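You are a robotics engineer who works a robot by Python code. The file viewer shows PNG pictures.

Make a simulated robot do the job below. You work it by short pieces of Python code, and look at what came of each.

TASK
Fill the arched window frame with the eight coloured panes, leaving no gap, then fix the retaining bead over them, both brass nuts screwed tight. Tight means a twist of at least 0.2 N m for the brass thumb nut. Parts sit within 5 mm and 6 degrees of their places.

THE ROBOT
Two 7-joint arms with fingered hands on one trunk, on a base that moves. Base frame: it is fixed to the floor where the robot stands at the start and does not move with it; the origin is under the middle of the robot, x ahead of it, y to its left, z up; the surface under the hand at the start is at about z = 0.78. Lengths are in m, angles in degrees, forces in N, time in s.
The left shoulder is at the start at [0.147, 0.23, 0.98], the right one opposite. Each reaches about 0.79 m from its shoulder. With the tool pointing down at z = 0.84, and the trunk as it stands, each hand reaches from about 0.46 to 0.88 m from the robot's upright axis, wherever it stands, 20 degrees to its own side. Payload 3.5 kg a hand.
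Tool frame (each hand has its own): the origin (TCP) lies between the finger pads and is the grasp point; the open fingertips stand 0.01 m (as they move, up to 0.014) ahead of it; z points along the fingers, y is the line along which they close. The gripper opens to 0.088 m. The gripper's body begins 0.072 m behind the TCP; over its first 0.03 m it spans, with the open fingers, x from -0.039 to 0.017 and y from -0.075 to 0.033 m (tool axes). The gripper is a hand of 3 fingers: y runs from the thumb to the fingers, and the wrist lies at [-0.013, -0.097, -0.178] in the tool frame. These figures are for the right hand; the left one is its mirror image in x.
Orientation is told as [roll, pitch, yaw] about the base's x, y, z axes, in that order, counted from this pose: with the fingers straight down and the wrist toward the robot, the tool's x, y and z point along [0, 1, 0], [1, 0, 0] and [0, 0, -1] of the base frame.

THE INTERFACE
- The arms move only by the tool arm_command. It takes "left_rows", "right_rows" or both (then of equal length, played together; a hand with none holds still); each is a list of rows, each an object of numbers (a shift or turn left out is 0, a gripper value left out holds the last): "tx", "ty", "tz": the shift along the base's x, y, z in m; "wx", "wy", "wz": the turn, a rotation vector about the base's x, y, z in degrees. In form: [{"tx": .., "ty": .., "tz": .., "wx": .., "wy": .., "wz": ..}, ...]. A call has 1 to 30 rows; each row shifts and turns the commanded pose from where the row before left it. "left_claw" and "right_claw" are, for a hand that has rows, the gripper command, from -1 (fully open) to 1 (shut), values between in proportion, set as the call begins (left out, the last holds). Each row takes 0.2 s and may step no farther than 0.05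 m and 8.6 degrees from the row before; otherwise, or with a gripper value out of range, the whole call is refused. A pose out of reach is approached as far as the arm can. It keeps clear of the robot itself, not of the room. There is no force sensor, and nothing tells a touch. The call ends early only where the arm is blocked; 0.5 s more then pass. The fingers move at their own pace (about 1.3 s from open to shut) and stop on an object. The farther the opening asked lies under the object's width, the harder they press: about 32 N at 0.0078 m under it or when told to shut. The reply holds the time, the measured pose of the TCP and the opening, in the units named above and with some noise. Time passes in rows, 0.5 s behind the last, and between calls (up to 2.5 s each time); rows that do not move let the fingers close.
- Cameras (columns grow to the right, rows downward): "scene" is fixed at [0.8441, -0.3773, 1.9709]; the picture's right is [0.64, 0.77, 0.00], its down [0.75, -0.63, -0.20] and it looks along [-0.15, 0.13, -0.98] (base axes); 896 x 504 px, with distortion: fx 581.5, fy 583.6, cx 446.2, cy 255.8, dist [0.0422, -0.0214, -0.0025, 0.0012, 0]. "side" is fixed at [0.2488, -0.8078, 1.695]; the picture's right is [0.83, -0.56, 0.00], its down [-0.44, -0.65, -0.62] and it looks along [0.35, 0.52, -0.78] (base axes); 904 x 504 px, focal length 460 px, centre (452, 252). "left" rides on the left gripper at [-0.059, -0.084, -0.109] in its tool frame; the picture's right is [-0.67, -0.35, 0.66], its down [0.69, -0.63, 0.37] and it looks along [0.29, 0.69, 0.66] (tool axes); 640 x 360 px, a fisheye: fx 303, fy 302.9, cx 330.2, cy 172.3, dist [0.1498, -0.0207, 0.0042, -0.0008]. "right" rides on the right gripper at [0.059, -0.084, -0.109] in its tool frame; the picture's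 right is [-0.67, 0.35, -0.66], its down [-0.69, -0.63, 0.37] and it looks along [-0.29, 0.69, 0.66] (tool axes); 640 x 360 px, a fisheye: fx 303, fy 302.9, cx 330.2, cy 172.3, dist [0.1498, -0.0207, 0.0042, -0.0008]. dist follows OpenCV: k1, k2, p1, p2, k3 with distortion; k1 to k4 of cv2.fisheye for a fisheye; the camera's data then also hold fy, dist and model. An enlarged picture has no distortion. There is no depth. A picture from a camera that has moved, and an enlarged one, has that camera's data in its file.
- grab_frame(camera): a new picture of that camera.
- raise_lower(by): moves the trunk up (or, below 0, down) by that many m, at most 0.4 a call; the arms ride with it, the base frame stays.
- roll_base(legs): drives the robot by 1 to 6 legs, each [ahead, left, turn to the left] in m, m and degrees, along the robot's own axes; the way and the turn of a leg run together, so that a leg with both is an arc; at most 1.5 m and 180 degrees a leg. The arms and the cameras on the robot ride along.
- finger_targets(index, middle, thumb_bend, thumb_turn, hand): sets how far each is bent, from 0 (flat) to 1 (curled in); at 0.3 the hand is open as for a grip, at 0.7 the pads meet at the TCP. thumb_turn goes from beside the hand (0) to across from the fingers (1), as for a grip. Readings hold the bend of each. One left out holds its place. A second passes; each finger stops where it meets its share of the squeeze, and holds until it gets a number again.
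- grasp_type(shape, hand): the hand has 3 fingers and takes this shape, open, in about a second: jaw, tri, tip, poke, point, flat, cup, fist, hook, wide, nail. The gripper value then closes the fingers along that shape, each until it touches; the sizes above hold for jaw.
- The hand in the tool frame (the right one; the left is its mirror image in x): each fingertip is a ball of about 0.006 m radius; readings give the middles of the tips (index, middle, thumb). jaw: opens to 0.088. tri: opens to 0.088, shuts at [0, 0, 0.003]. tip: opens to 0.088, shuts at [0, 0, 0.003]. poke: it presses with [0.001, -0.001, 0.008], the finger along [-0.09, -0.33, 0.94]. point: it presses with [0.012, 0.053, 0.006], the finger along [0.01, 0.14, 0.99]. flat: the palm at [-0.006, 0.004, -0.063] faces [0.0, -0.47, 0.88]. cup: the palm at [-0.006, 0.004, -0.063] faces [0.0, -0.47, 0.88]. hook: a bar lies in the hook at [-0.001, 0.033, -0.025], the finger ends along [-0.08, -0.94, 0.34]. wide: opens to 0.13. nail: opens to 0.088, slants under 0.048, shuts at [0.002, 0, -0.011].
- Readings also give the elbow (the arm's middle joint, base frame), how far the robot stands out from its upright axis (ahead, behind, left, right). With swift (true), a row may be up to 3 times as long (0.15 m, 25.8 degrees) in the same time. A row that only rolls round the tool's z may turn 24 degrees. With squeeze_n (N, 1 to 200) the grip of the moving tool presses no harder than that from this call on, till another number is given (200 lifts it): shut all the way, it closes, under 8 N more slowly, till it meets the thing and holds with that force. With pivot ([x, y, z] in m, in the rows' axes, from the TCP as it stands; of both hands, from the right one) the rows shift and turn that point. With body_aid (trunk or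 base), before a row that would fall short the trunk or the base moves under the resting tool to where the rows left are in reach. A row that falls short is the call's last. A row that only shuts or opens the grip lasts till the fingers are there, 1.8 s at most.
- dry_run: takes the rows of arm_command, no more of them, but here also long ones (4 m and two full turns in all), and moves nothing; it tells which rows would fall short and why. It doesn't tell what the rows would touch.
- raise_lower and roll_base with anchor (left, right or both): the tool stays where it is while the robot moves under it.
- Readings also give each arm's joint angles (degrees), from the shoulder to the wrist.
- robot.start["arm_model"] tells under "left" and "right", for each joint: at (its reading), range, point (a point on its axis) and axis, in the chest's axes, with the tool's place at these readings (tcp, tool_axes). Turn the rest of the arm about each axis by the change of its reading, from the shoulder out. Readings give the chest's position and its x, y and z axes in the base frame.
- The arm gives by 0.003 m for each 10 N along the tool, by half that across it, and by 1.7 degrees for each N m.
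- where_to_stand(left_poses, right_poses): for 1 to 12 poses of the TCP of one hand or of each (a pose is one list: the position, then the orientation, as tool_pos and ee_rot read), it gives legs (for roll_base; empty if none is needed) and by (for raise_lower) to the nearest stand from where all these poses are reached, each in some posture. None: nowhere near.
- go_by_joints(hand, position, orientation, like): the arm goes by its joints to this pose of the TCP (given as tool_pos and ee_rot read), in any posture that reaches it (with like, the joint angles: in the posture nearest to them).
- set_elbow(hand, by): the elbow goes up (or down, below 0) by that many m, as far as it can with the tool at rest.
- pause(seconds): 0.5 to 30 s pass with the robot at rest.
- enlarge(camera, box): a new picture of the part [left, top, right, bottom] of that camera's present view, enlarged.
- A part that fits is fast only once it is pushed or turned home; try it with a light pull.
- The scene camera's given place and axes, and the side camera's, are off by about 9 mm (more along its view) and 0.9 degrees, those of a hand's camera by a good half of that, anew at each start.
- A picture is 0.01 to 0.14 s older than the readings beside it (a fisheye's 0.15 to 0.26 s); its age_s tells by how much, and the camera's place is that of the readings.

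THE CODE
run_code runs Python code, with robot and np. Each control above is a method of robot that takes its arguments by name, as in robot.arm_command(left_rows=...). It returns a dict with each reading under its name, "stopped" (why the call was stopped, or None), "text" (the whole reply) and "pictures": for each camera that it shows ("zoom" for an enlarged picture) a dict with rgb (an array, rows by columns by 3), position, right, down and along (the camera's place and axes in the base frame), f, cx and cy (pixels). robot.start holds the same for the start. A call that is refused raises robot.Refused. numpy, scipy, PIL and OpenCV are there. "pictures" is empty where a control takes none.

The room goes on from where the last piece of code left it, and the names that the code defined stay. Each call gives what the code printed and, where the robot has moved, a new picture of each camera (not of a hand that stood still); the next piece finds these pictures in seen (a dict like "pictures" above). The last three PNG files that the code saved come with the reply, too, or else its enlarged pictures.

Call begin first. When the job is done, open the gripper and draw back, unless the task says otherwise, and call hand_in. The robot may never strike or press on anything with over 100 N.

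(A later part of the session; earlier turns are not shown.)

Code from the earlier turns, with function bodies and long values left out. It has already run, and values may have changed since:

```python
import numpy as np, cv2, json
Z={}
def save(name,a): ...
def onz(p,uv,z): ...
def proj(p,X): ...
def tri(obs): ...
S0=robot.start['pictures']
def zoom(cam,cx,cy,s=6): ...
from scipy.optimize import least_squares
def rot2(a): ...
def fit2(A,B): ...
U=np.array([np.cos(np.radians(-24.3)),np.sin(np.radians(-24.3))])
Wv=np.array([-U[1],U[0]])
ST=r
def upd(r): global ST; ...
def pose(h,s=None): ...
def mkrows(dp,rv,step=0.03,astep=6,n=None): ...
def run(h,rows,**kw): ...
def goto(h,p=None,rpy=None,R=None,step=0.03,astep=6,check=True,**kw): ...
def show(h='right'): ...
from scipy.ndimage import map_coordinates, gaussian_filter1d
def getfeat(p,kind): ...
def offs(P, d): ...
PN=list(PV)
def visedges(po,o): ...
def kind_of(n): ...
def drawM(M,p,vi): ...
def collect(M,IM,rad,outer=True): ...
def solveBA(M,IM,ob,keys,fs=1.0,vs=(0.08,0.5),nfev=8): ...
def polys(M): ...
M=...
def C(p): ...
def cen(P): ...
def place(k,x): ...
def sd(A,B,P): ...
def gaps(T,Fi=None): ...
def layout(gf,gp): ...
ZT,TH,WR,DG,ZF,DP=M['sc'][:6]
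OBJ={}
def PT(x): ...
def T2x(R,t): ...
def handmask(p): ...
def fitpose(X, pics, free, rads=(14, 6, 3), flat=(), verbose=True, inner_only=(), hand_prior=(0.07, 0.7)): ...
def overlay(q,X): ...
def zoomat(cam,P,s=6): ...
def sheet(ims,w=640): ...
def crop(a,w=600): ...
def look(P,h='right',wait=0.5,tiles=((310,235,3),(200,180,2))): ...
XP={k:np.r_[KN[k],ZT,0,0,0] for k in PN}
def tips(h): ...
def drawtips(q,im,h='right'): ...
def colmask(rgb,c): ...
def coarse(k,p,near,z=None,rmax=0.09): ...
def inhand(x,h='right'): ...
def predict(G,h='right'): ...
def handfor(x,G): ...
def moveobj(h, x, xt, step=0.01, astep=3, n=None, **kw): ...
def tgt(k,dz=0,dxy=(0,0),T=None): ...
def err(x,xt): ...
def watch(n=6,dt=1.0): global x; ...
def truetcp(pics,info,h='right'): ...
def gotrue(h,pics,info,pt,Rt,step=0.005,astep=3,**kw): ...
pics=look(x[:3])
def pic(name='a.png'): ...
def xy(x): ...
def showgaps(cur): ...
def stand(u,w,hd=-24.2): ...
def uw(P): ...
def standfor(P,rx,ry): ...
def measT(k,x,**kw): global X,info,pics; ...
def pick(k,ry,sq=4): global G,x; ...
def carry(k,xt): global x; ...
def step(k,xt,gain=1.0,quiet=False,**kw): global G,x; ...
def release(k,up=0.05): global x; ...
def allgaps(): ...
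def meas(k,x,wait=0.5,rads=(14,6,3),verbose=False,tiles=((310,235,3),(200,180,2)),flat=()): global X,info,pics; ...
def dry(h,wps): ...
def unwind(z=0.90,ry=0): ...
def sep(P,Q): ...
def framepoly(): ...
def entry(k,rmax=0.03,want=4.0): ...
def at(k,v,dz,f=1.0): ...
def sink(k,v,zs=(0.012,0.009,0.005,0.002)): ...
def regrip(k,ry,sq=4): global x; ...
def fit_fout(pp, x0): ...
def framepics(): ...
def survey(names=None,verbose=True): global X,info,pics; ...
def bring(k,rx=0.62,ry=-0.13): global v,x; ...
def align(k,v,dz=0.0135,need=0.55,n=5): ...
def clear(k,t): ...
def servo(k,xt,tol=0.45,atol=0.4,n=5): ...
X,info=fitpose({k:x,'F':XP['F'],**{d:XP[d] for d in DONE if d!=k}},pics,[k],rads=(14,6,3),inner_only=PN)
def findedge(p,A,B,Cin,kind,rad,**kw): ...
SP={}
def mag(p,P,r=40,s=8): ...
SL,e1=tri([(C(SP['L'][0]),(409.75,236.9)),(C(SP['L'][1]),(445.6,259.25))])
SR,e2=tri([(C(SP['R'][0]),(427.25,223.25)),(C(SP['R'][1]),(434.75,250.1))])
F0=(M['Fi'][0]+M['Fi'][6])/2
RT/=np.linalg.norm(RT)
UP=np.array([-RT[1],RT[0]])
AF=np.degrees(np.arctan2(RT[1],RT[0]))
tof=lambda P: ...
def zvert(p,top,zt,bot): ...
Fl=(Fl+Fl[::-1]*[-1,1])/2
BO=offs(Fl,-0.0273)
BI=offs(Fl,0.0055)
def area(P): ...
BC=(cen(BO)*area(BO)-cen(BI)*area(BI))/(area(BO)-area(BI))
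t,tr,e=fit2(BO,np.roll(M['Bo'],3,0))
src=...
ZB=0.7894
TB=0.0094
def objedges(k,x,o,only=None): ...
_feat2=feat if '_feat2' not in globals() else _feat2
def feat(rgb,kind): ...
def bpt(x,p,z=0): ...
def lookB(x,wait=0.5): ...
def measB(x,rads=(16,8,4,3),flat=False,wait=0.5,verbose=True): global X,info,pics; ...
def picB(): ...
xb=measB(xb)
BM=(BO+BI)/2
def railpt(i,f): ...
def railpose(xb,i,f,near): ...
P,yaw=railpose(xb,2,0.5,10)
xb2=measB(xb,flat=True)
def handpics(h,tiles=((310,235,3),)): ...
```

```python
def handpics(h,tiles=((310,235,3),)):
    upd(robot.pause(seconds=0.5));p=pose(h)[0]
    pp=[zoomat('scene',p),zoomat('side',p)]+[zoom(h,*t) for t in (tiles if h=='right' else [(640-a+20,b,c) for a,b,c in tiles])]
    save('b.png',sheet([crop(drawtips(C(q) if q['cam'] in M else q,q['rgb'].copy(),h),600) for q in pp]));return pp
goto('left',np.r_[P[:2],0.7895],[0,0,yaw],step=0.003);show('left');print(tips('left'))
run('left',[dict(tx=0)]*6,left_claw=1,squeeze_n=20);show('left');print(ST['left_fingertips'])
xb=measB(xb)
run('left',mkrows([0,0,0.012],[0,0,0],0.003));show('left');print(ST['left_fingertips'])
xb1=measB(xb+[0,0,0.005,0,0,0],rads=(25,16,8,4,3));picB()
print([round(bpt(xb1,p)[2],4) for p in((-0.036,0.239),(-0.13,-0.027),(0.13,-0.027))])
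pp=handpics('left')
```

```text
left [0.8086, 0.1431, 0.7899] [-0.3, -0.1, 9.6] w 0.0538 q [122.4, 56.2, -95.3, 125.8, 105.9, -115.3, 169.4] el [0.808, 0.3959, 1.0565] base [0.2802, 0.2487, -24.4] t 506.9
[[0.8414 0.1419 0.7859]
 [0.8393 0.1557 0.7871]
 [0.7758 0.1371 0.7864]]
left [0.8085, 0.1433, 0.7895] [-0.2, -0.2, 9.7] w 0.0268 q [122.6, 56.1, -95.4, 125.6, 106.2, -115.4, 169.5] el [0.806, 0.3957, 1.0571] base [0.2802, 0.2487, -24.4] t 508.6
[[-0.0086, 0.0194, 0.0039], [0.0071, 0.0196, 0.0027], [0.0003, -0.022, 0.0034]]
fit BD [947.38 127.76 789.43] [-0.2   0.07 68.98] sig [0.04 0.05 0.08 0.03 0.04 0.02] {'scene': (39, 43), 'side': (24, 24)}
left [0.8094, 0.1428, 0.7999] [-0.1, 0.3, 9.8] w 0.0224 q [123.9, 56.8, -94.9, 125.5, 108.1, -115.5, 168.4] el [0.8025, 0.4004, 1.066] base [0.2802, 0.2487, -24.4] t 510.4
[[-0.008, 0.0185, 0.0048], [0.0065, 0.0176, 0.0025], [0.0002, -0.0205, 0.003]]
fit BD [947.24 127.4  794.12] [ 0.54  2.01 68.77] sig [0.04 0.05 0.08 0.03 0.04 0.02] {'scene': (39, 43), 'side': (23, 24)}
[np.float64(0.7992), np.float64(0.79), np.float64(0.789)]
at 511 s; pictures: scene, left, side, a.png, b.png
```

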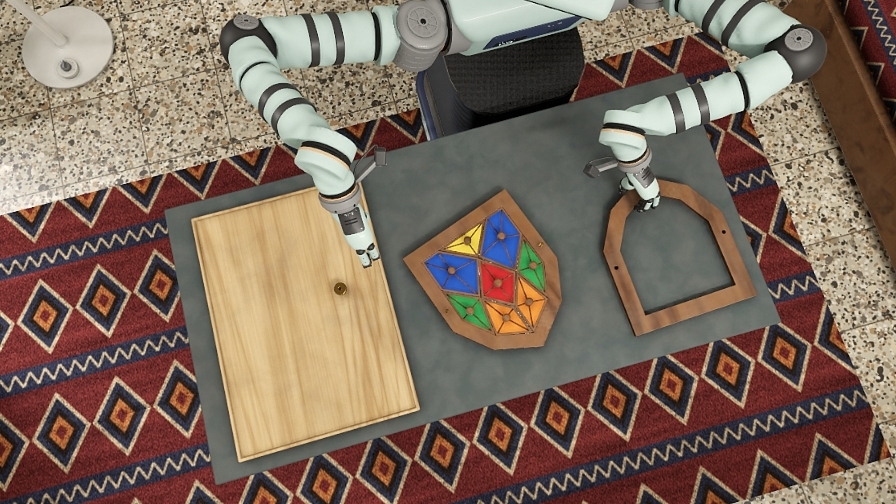

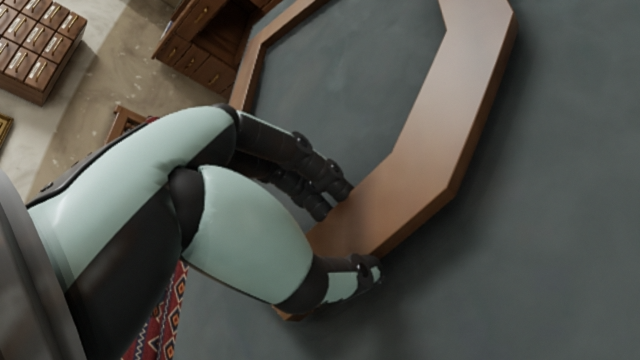

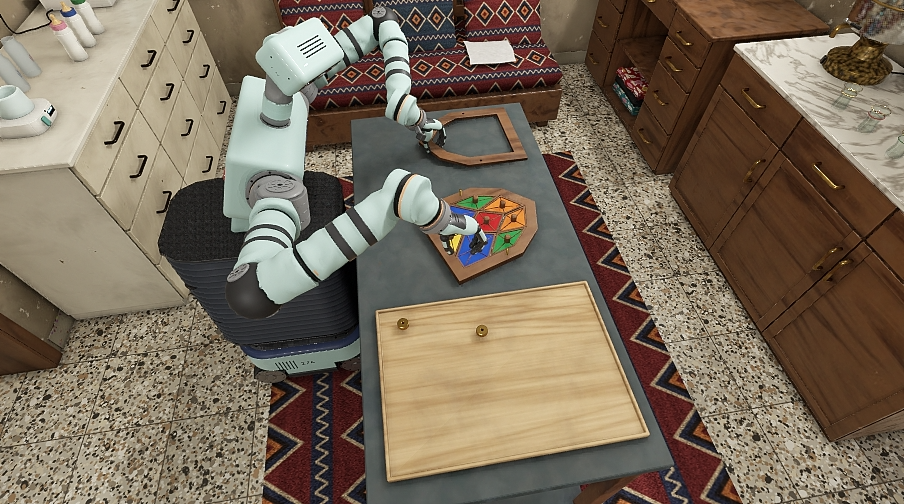

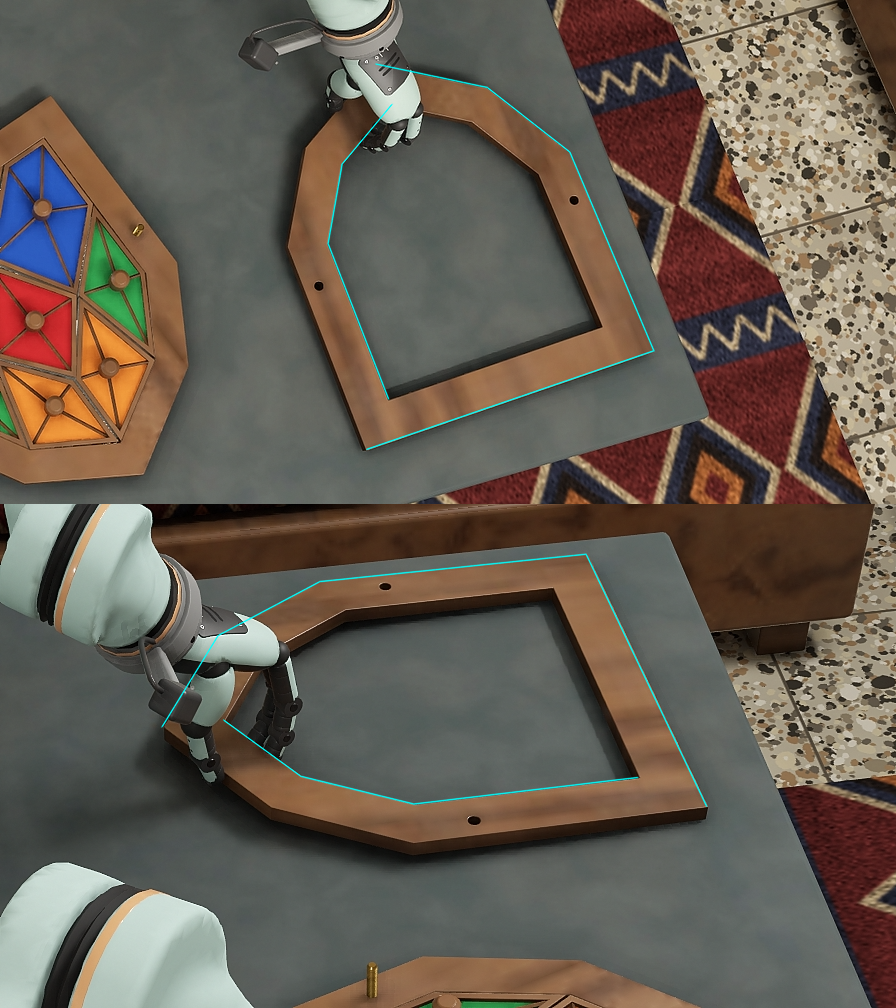

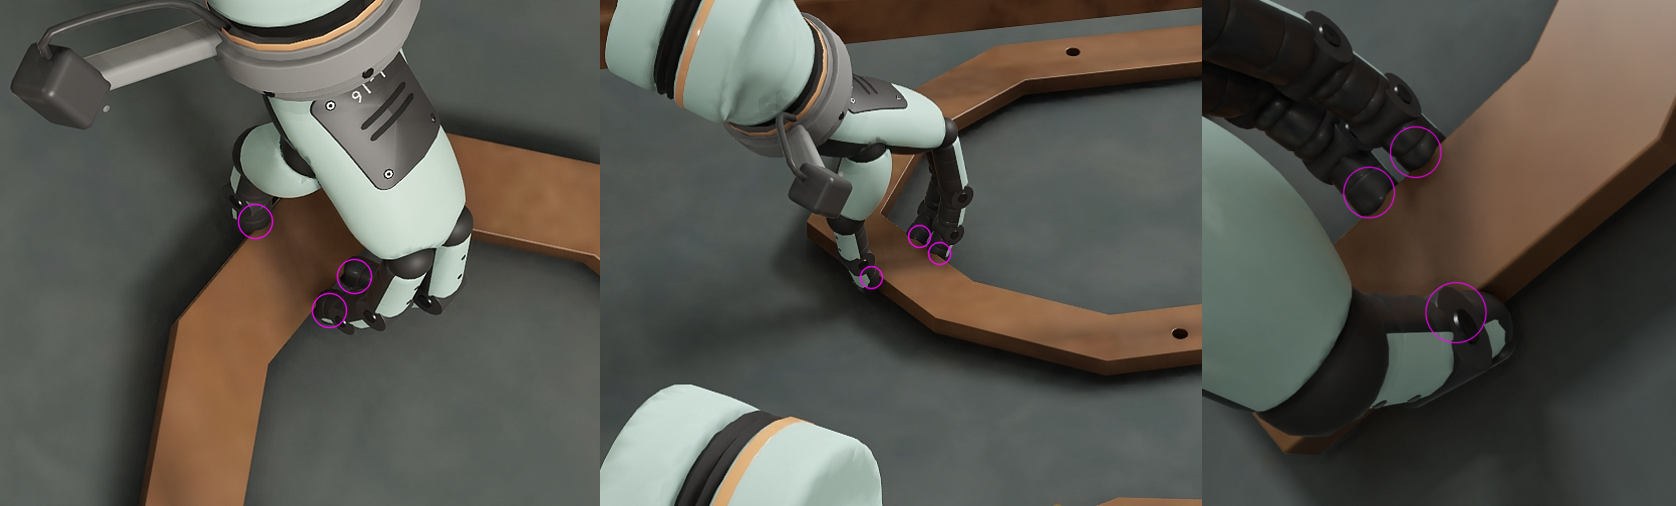

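```python
run('left',mkrows([0,0,-0.006],[0,0,0],0.003));show('left')
def slide(h,xb,xt,n=20):
    # flat move: the centre goes straight while the bead turns
    p0=pose(h)[0][:2];loc=rot2(-xb[5])@(p0-xb[:2]);rows=[];prev=p0
    for i in range(1,n+1):
        f=i/n;a=xb[5]+f*(xt[5]-xb[5]);p=xb[:2]+f*(xt[:2]-xb[:2])+rot2(a)@loc
        rows.append(dict(tx=float(p[0]-prev[0]),ty=float(p[1]-prev[1]),wz=float((xt[5]-xb[5])/n)));prev=p
    t=robot.dry_run(**{h+'_rows':rows})['text']
    if 'fall short' in t: print(t);return False
    run(h,rows);return True
def flatx(u,w,a): return np.r_[U*u+Wv*w,ZB+0.002,0,0,a]
xb=measB(xb+[0,0,0.002,0,0,0])
xt=flatx(0.785,0.512,28);slide('left',xb,xt);show('left');print(ST['left_fingertips'])
xb=measB(xt,rads=(40,25,16,8,4,3));print(err(xb,xt));picB()
```

```text
left [0.8076, 0.1436, 0.7944] [-0.1, 0.2, 9.8] w 0.0226 q [123.3, 56.5, -95.3, 125.7, 107.1, -115.3, 168.9] el [0.8057, 0.399, 1.0601] base [0.2802, 0.2487, -24.4] t 512.0
fit BD [946.66 127.35 791.43] [ 0.11  0.9  68.64] sig [0.04 0.05 0.08 0.03 0.04 0.02] {'scene': (42, 45), 'side': (24, 24)}
left [0.8339, 0.2469, 0.7956] [-0.1, 0.1, -30.9] w 0.0224 q [103.2, 94.1, -81.7, 140.1, 78.2, -74.1, 96.5] el [0.7417, 0.5909, 1.0367] base [0.2802, 0.2487, -24.4] t 516.9
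[[-0.008, 0.0185, 0.0048], [0.0059, 0.0184, 0.003], [-0.0016, -0.0224, 0.0029]]
fit BD [931.21 147.83 791.96] [ 0.83  0.67 30.93] sig [0.04 0.05 0.09 0.03 0.03 0.03] {'scene': (39, 45), 'side': (17, 20)}
[5.06 4.23 0.56 0.83 0.67 2.93]
at 517 s; pictures: scene, left, side, a.png
```

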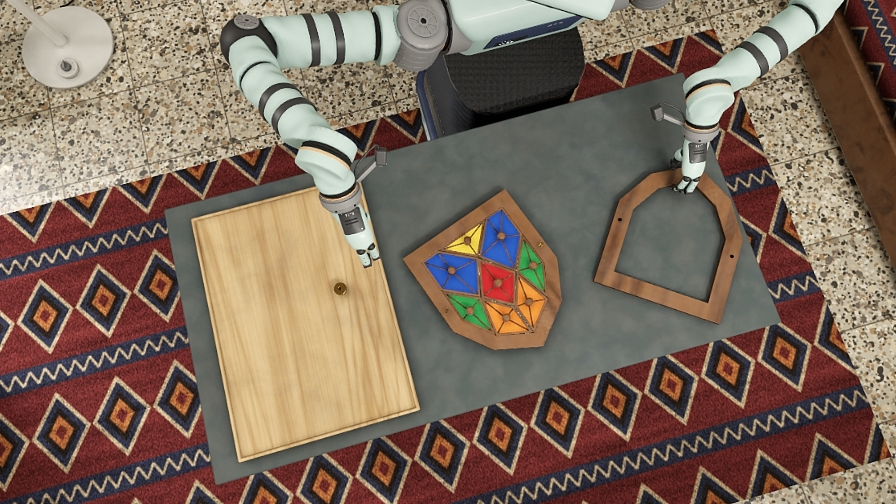

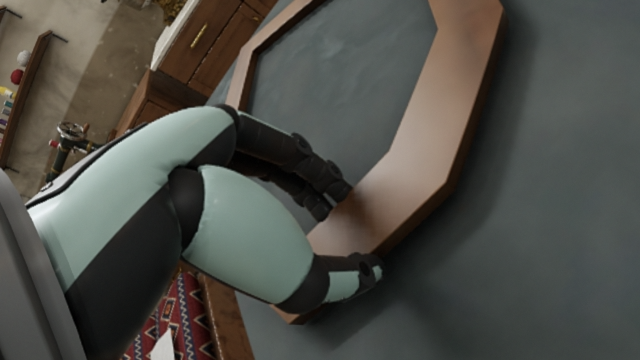

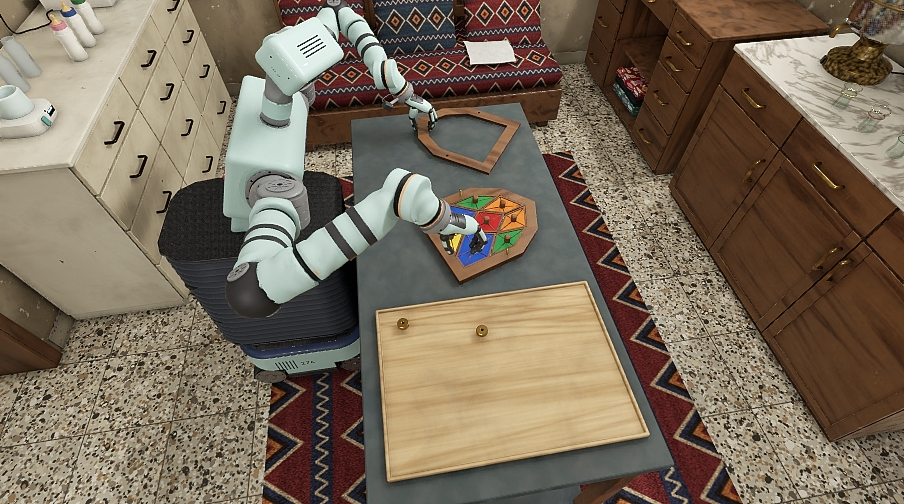

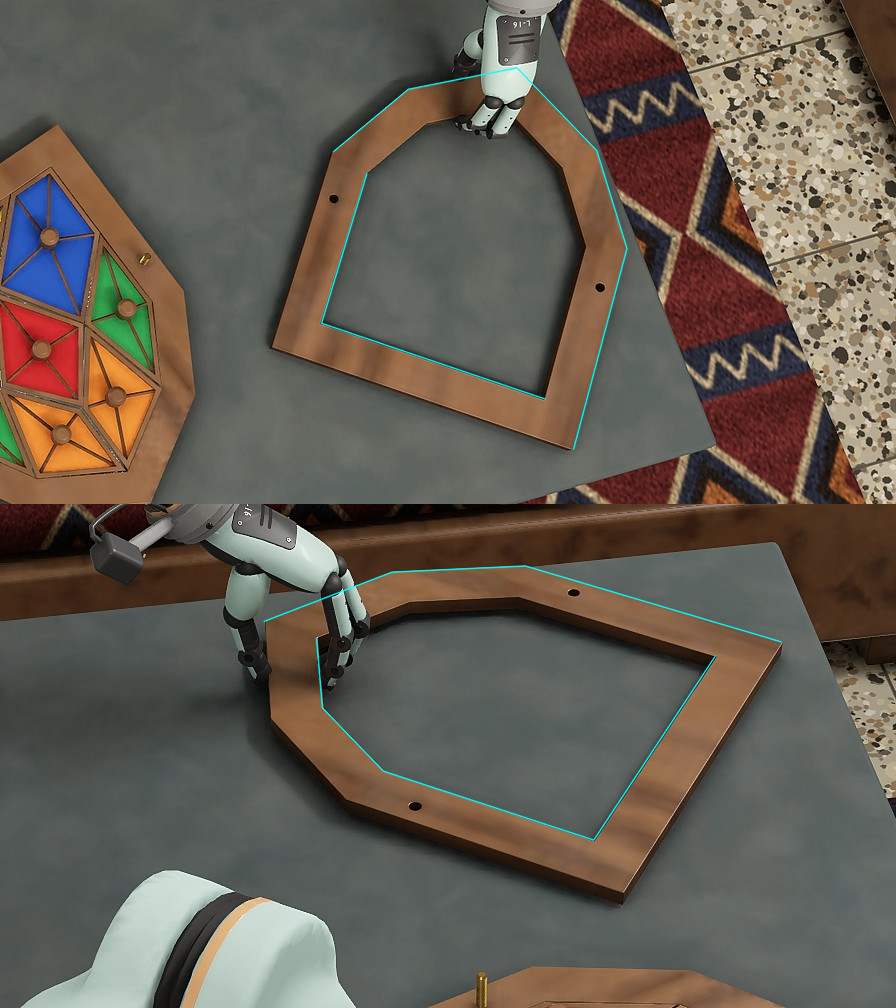

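```python
xt=flatx(0.79,0.50,-17);ok=slide('left',xb,xt);show('left');print(ST['left_fingertips'])
xb=measB(xt,rads=(40,25,16,8,4,3));print(err(xb,xt))
if ok:
    dz=bpt(xb,railpt(2,0.5)[0])[2]-ZB;print(dz)
    run('left',mkrows([0,0,-dz],[0,0,0],0.002));run('left',[dict(tx=0)]*2,left_claw=-0.2)
    run('left',mkrows([0,0,0.07],[0,0,0],0.015));xb=measB(xb,rads=(25,16,8,4,3));show('left')
for i in range(7):
    p,a=railpt(i,0.5);print(i,p,round(a,1),uw(bpt(xb,p)),round((a+xb[5]+24.3+90)%180-90,1))
picB()
```

```text
left [0.9324, 0.2688, 0.7953] [-0.3, -0.3, -78.8] w 0.0223 q [94.7, 92.8, -76.8, 103.3, 131.6, -53.0, -17.3] el [0.7458, 0.5883, 1.0177] base [0.2802, 0.2487, -24.4] t 521.9
[[-0.008, 0.0185, 0.0048], [0.0074, 0.0176, 0.0031], [-0.0016, -0.0224, 0.0029]]
fit BD [926.77 129.67 791.69] [  0.76  -0.35 -15.67] sig [0.03 0.05 0.08 0.03 0.04 0.02] {'scene': (48, 48), 'side': (24, 24)}
[ 1.01 -0.93  0.29  0.76 -0.35  1.33]
0.0041876273581590295
fit BD [925.1  131.13 789.65] [ -0.14  -0.12 -16.5 ] sig [0.03 0.05 0.07 0.02 0.04 0.02] {'scene': (47, 48), 'side': (24, 24)}
left [0.9304, 0.2686, 0.8613] [-0.3, -0.3, -79.0] w 0.0518 q [101.7, 94.6, -73.9, 102.2, 137.3, -64.0, -11.2] el [0.7404, 0.5916, 1.0363] base [0.2802, 0.2487, -24.4] t 526.9
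0 [-0.1136  0.069 ] -180.0 [0.681  0.4524] 7.8
1 [-0.093   0.1831] 148.9 [0.686  0.5683] -23.3
2 [-0.0362  0.2388] 120.7 [0.7347 0.6311] -51.5
3 [0.0362 0.2388] 59.3 [0.8064 0.641 ] 67.1
4 [0.093  0.1831] 31.1 [0.8703 0.5935] 38.9
5 [0.1136 0.069 ] -0.0 [0.9062 0.4833] 7.8
6 [ 0.     -0.0109] -90.0 [0.8045 0.3887] -82.2
at 527 s; pictures: scene, left, side, a.png
```

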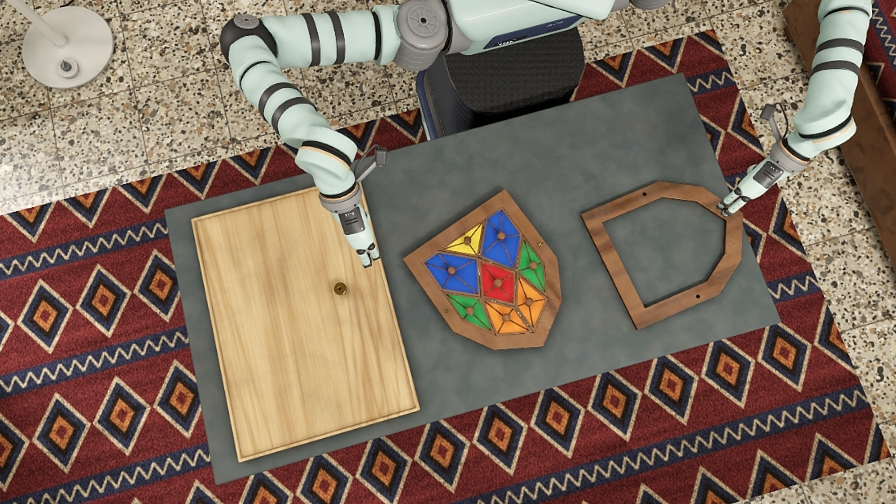

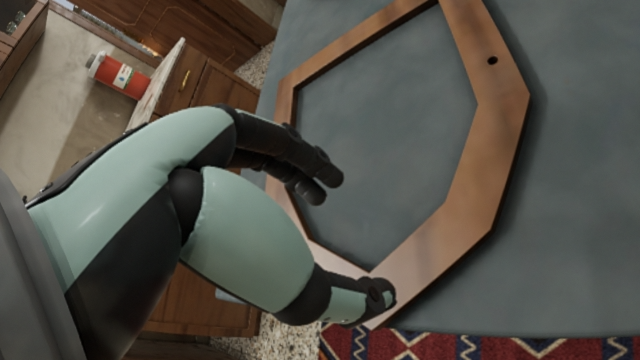

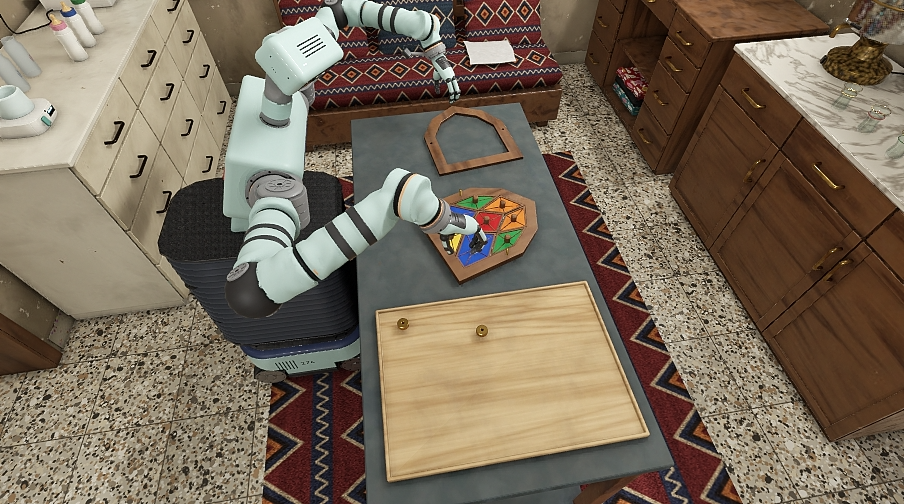

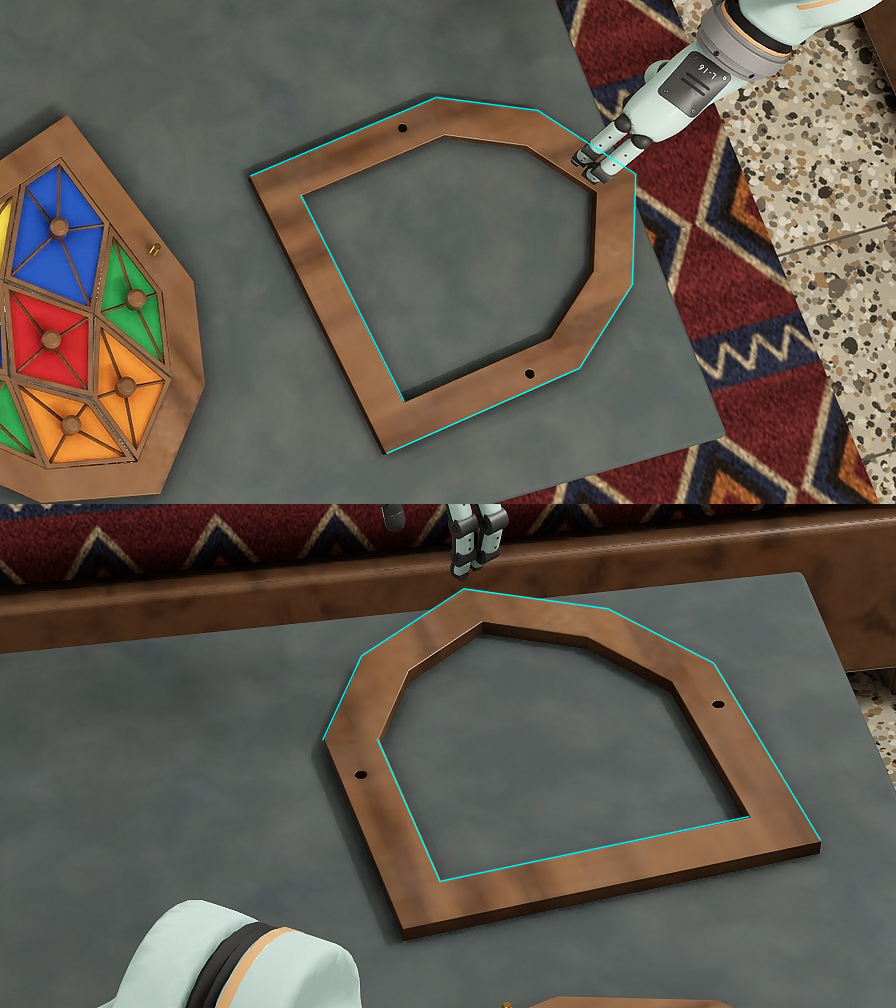

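```python
stand(0.105,0.34)
fL=(0.032-BM[0][1])/(BM[1][1]-BM[0][1]);print(railpt(0,fL))
def griprail(h,xb,i,f,near,z=0.7895,sq=20,hi=0.86):
    P,yaw=railpose(xb,i,f,near)
    if goto(h,np.r_[P[:2],hi],[0,0,yaw],step=0.025,**{h+'_claw':-0.2}) is None: return False
    if goto(h,np.r_[P[:2],0.805],[0,0,yaw],step=0.01) is None: return False
    x2=measB(xb,flat=True,verbose=False)
    if np.abs(err(x2,xb)).max()>2.5: print('bead moved',err(x2,xb));return False
    goto(h,np.r_[P[:2],z+0.001],[0,0,yaw],step=0.004,check=False)
    e=pose(h)[0][2]-z
    if e>0.0008: run(h,mkrows([0,0,-e],[0,0,0],0.002))
    run(h,[dict(tx=0)]*6,squeeze_n=sq,**{h+'_claw':1});show(h);print(ST[h+'_fingertips']);return True
if griprail('left',xb,0,fL,-16):
    run('left',mkrows([0,0,0.004],[0,0,0],0.002));xb=measB(xb)
    xt=flatx(0.785,0.505,-56);ok=slide('left',xb,xt);show('left');print(ST['left_fingertips'])
    xb=measB(xt,rads=(40,25,16,8,4,3));print(err(xb,xt))
picB()
```

```text
(array([-0.1136,  0.032 ]), np.float64(-179.99605961253718))
left [0.7954, 0.0949, 0.7896] [0.0, -0.1, -16.5] w 0.0288 q [118.1, 53.0, -93.5, 110.8, 86.7, -89.8, 125.9] el [0.7643, 0.4057, 1.0361] base [0.238, 0.2648, -24.3] t 538.8
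[[-0.007, 0.0207, 0.0026], [0.0074, 0.0207, 0.002], [-0.0002, -0.019, 0.0024]]
fit BD [924.92 131.19 790.82] [ -0.25   0.35 -16.6 ] sig [0.04 0.05 0.08 0.02 0.04 0.02] {'scene': (45, 45), 'side': (22, 22)}
left [0.802, 0.1926, 0.7911] [0.2, -0.2, -56.0] w 0.0262 q [106.7, 81.0, -86.9, 122.4, 83.2, -54.4, 60.1] el [0.7329, 0.554, 1.0295] base [0.238, 0.2648, -24.3] t 544.5
[[-0.0073, 0.021, 0.0029], [0.0084, 0.0195, 0.003], [-0.0002, -0.019, 0.0024]]
fit BD [925.58 143.6  790.06] [ -0.12   0.56 -53.66] sig [0.03 0.06 0.1  0.03 0.03 0.02] {'scene': (47, 48), 'side': (18, 22)}
[ 2.31  6.38 -1.34 -0.12  0.56  2.34]
at 545 s; pictures: scene, right, left, side, a.png
```

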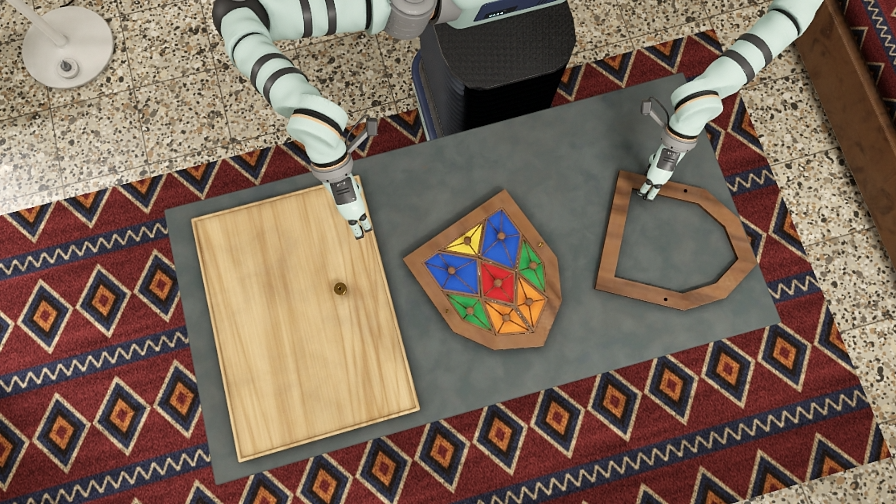

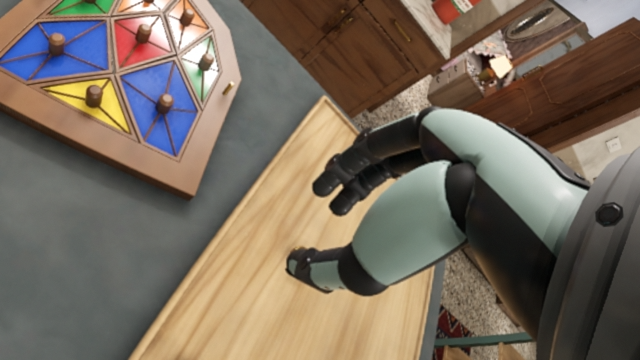

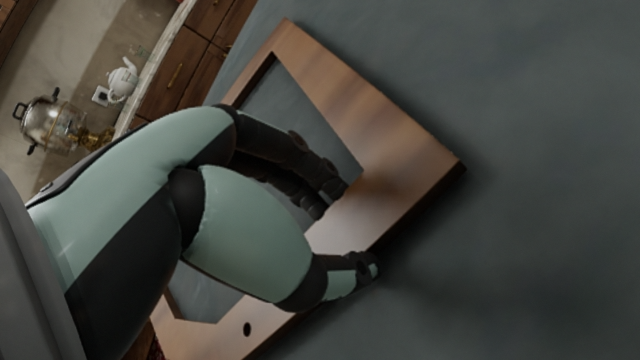

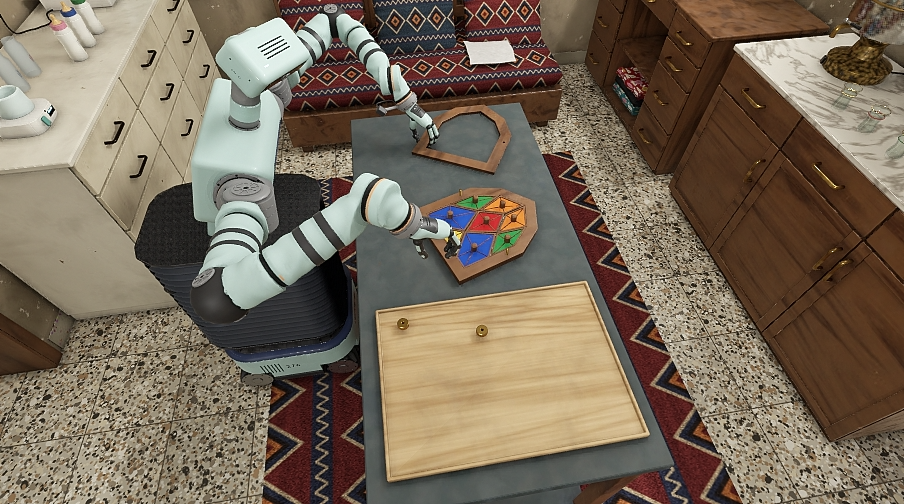

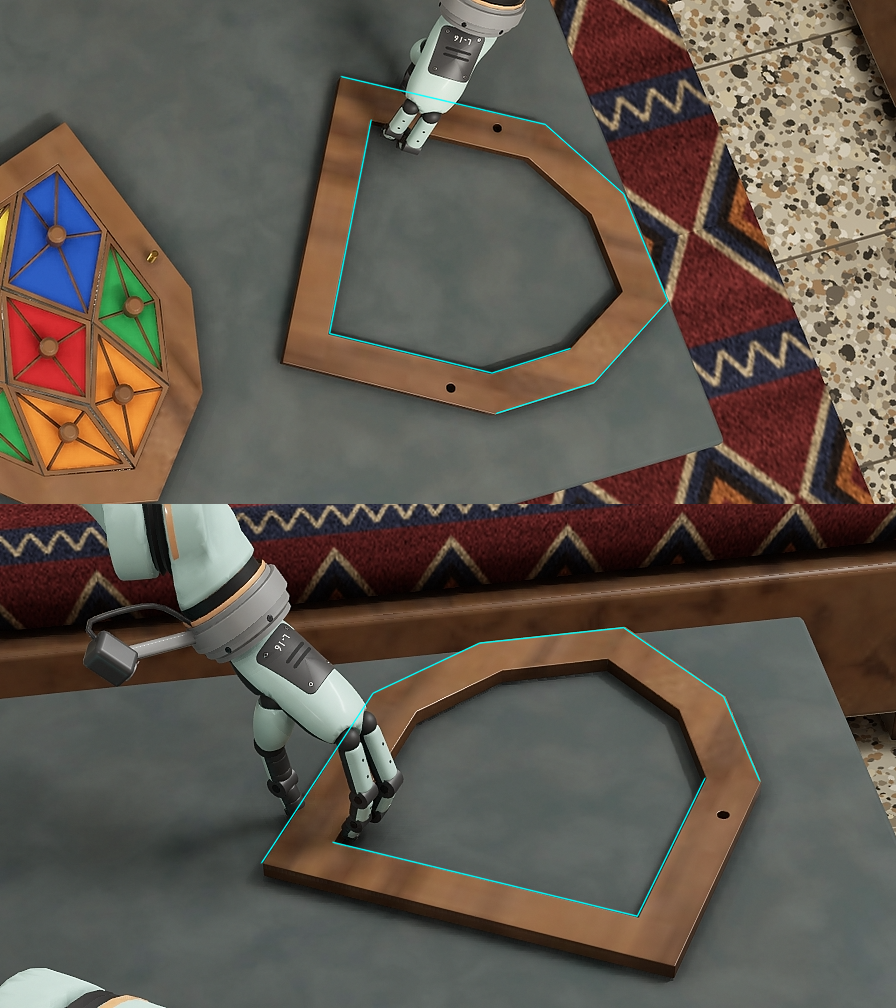

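```python
run('left',mkrows([0,0,0.002],[0,0,0],0.002))
xt=flatx(0.775,0.487,-95.5);ok=slide('left',xb,xt);show('left');print(ST['left_fingertips'])
xb=measB(xt,rads=(40,25,16,8,4,3));print(err(xb,xt))
if ok:
    dz=bpt(xb,railpt(0,fL)[0])[2]-ZB;print(dz)
    run('left',mkrows([0,0,-max(dz,0)],[0,0,0],0.002));run('left',[dict(tx=0)]*2,left_claw=-0.2)
    run('left',mkrows([0,0,0.07],[0,0,0],0.015));xb=measB(xb,rads=(25,16,8,4,3));show('left')
    PL,yl=railpose(xb,0,fL,-95);PR,yr=railpose(xb,4,0.5,-63);print(uw(PL),yl,uw(PR),yr)
picB()
```

```text
left [0.8453, 0.2445, 0.7929] [0.2, 0.0, -97.9] w 0.0253 q [98.0, 83.6, -79.3, 99.6, 140.0, -60.3, -30.8] el [0.7255, 0.5709, 1.0098] base [0.238, 0.2648, -24.3] t 549.9
[[-0.0078, 0.0195, 0.0031], [0.006, 0.018, 0.0022], [-0.0011, -0.0198, 0.0023]]
fit BD [903.12 126.17 790.96] [  0.4    0.15 -95.36] sig [0.03 0.05 0.08 0.03 0.03 0.03] {'scene': (43, 49), 'side': (28, 28)}
[-3.62  1.24 -0.44  0.4   0.15  0.14]
0.002549618965465461
fit BD [902.65 125.7  789.61] [ -0.13  -0.1  -95.35] sig [0.03 0.05 0.08 0.02 0.03 0.03] {'scene': (43, 49), 'side': (28, 28)}
left [0.8454, 0.2435, 0.8611] [0.3, 0.0, -98.0] w 0.0534 q [105.4, 85.0, -77.8, 98.3, 145.6, -69.6, -24.6] el [0.7204, 0.5688, 1.037] base [0.238, 0.2648, -24.3] t 555.0
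[0.6681 0.5708] -95.34849345531683 [0.8782 0.4245] -64.25319452990949
at 555 s; pictures: scene, left, side, a.png
```

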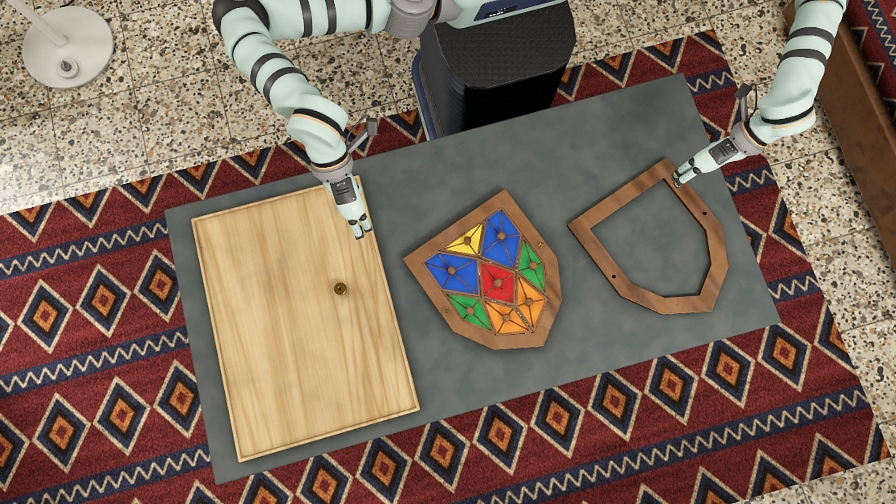

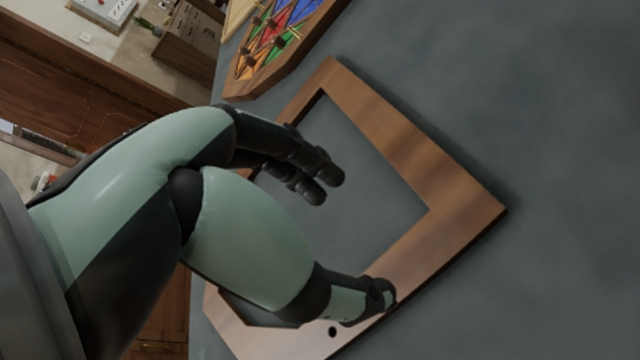

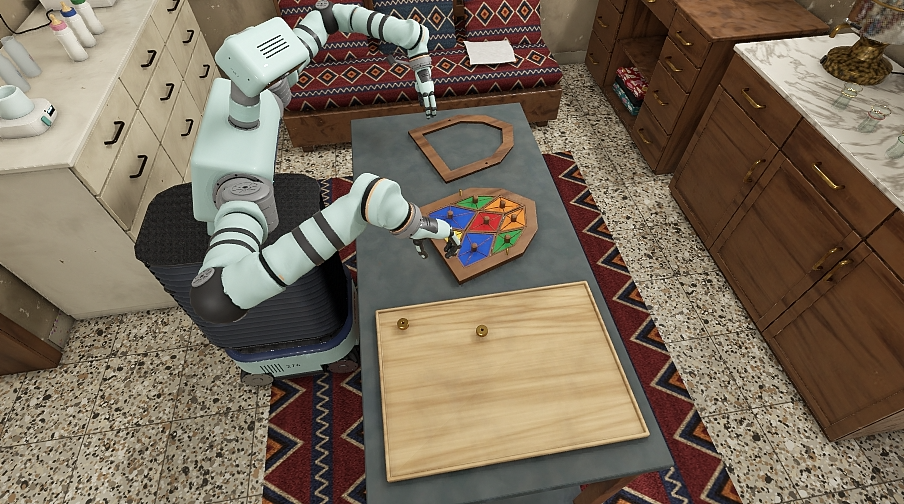

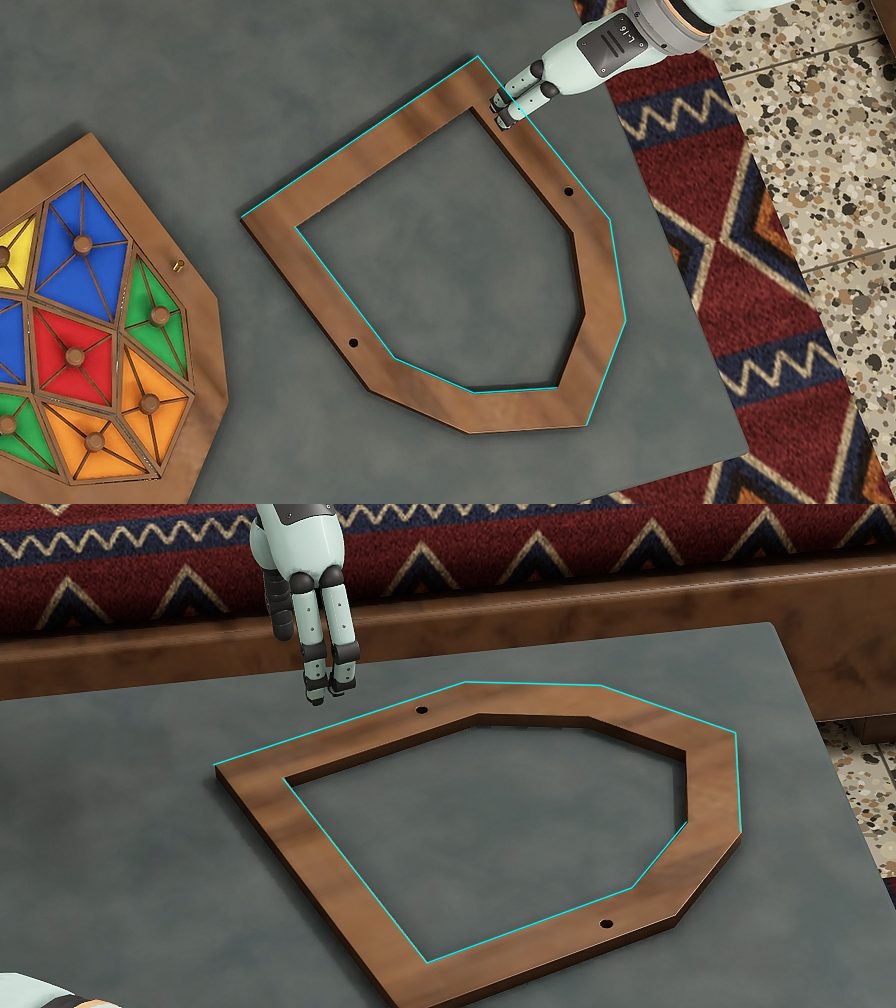

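```python
def holefind(p,Pc,r0=0.004,rad=6):
    # fit the rim of the hole (a level circle) in one picture; returns its centre pixel and radius
    q=C(p);L=getfeat(p,'lum');c=np.array(Pc,float)
    for it in range(3):
        a=np.linspace(0,2*np.pi,48,endpoint=False);rr=np.arange(0.0015,0.0075,0.0001)
        pts=c+np.stack([np.outer(np.cos(a),rr),np.outer(np.sin(a),rr),np.zeros((48,len(rr)))],-1)
        u=proj(q,pts.reshape(-1,3));pr=map_coordinates(L,[u[:,1],u[:,0]],order=1).reshape(48,-1)
        d=gaussian_filter1d(pr,2,axis=1,order=1);j=d.argmax(1);ok=d.max(1)>1.0
        E=pts[np.arange(48),j,:2][ok]*1000
        if ok.sum()<15:return None
        s=least_squares(lambda v:np.linalg.norm(E-v[:2],axis=1)-v[2],[c[0]*1000,c[1]*1000,4],loss='cauchy',f_scale=0.2);c[:2]=s.x[:2]/1000
    return c,s.x[2],int((abs(s.fun)<0.3).sum())
for sx in(-0.117,0.117):
    Pc=bpt(xb,(sx,0.1139));pp=[zoomat('scene',Pc),zoomat('side',Pc)];f=[holefind(p,Pc) for p in pp]
    print([(np.round((a[0]-Pc)*1000,2),a[1:]) for a in f]);T_,e=tri([(C(p),proj(C(p),a[0])[0]) for p,a in zip(pp,f)]);print(np.round((T_-Pc)*1000,2),T_,e)
stand(0.15,0.47);show('left');show()
print(dry('right',[(np.r_[PR[:2],0.93],[0,0,yr]),(np.r_[PR[:2],0.79],[0,0,yr])]),dry('left',[(np.r_[PL[:2],0.86],[0,0,yl]),(np.r_[PL[:2],0.79],[0,0,yl])]))
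```

```text
Traceback (most recent call last):
  File "code65", line 14, in <module>
    Pc=bpt(xb,(sx,0.1139));pp=[zoomat('scene',Pc),zoomat('side',Pc)];f=[holefind(p,Pc) for p in pp]
                                                                        ~~~~~~~~^^^^^^
  File "code65", line 3, in holefind
    q=C(p);L=getfeat(p,'lum');c=np.array(Pc,float)
             ~~~~~~~^^^^^^^^^
  File "code51", line 6, in feat
    return _feat(rgb,kind)
KeyError: 'l'
at 555 s; pictures: 1525_zoom.png, 1526_zoom.png
```

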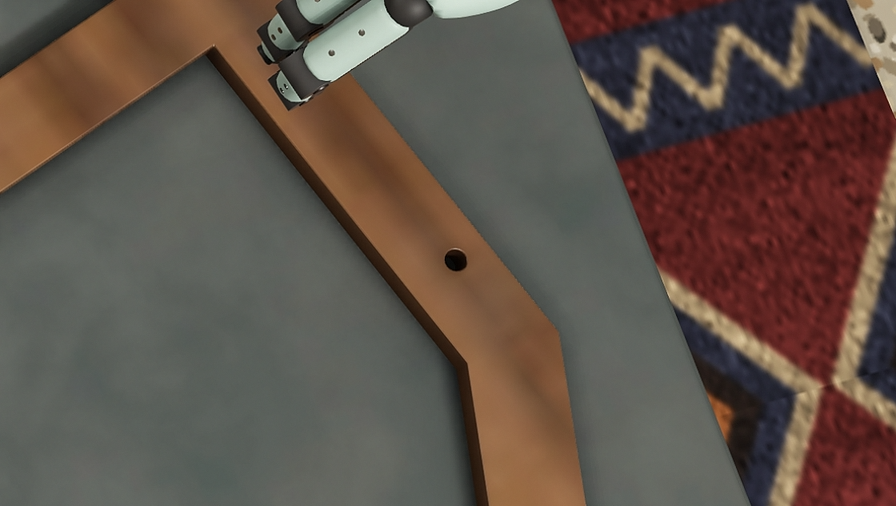

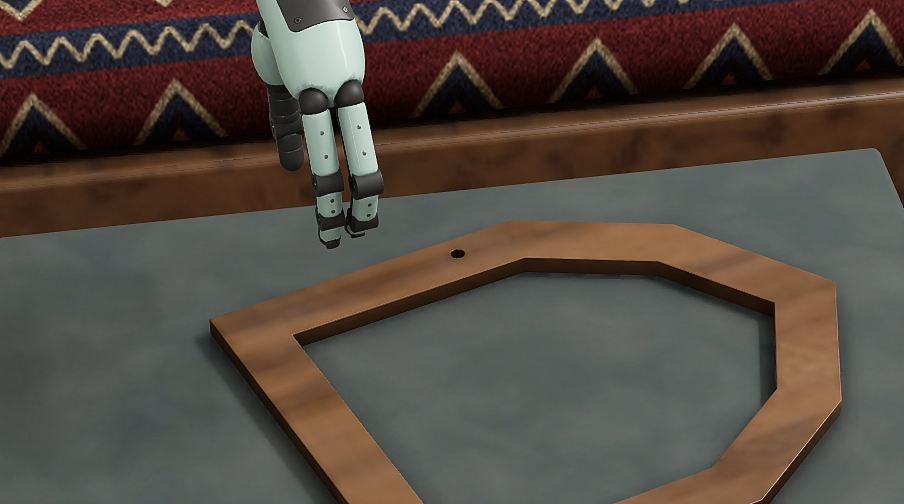

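```python
def holefind(p,Pc,rlo=0.0015,rhi=0.0075):
    q=C(p);L=p['rgb'].astype(np.float32).mean(2);c=np.array(Pc,float)
    for it in range(3):
        a=np.linspace(0,2*np.pi,48,endpoint=False);rr=np.arange(rlo,rhi,0.0001)
        pts=c+np.stack([np.outer(np.cos(a),rr),np.outer(np.sin(a),rr),np.zeros((48,len(rr)))],-1)
        u=proj(q,pts.reshape(-1,3));pr=map_coordinates(L,[u[:,1],u[:,0]],order=1).reshape(48,-1)
        d=gaussian_filter1d(pr,2,axis=1,order=1);j=d.argmax(1);ok=d.max(1)>1.0
        E=pts[np.arange(48),j,:2][ok]*1000
        if ok.sum()<15:return None
        s=least_squares(lambda v:np.linalg.norm(E-v[:2],axis=1)-v[2],[c[0]*1000,c[1]*1000,4],loss='cauchy',f_scale=0.2);c[:2]=s.x[:2]/1000
    return c,round(float(s.x[2]),2),int((abs(s.fun)<0.3).sum())
for sx in(-0.117,0.117):
    Pc=bpt(xb,(sx,0.1139));pp=[zoomat('scene',Pc),zoomat('side',Pc)];f=[holefind(p,Pc) for p in pp]
    print([(np.round((a[0]-Pc)*1000,2),a[1:]) for a in f]);T_,e=tri([(C(p),proj(C(p),a[0])[0]) for p,a in zip(pp,f)]);print(np.round((T_-Pc)*1000,2),T_,e)
stand(0.15,0.47);show('left');show()
print(dry('right',[(np.r_[PR[:2],0.93],[0,0,yr]),(np.r_[PR[:2],0.79],[0,0,yr])]),dry('left',[(np.r_[PL[:2],0.86],[0,0,yl]),(np.r_[PL[:2],0.79],[0,0,yl])]))
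save('a.png',pp[0]['rgb'])
```

```text
[(array([ 0.54, -0.15,  0.  ]), (3.88, 48)), (array([ 0.73, -0.26,  0.  ]), (3.82, 41))]
[ 0.62 -0.21  0.05] [0.9263 0.2408 0.7894] [4.1168586905543265e-05, 4.0687432142740475e-05]
[(array([ 0.67, -0.63,  0.  ]), (3.88, 48)), (array([ 0.49, -1.  ,  0.  ]), (3.85, 48))]
[ 0.75 -0.53 -0.43] [0.9046 0.0075 0.7895] [9.01006207492675e-06, 1.4787817733958966e-05]
left [0.9388, 0.3463, 0.8597] [-0.1, 0.2, -98.0] w 0.0534 q [105.8, 87.7, -77.4, 102.2, 145.0, -68.6, -23.4] el [0.8042, 0.6832, 1.043] base [0.3262, 0.3693, -24.1] t 557.9
right [0.6256, -0.2204, 0.9783] [0.2, 0.2, -24.5] w 0.0315 q [105.2, 117.7, -62.0, 112.5, 123.6, -83.0, 49.8] el [0.25, -0.1673, 1.0735] base [0.3262, 0.3693, -24.1] t 557.9
(4, 'every row is in reach') (2, 'every row is in reach')
at 558 s; pictures: scene, right, left, side, a.png
```

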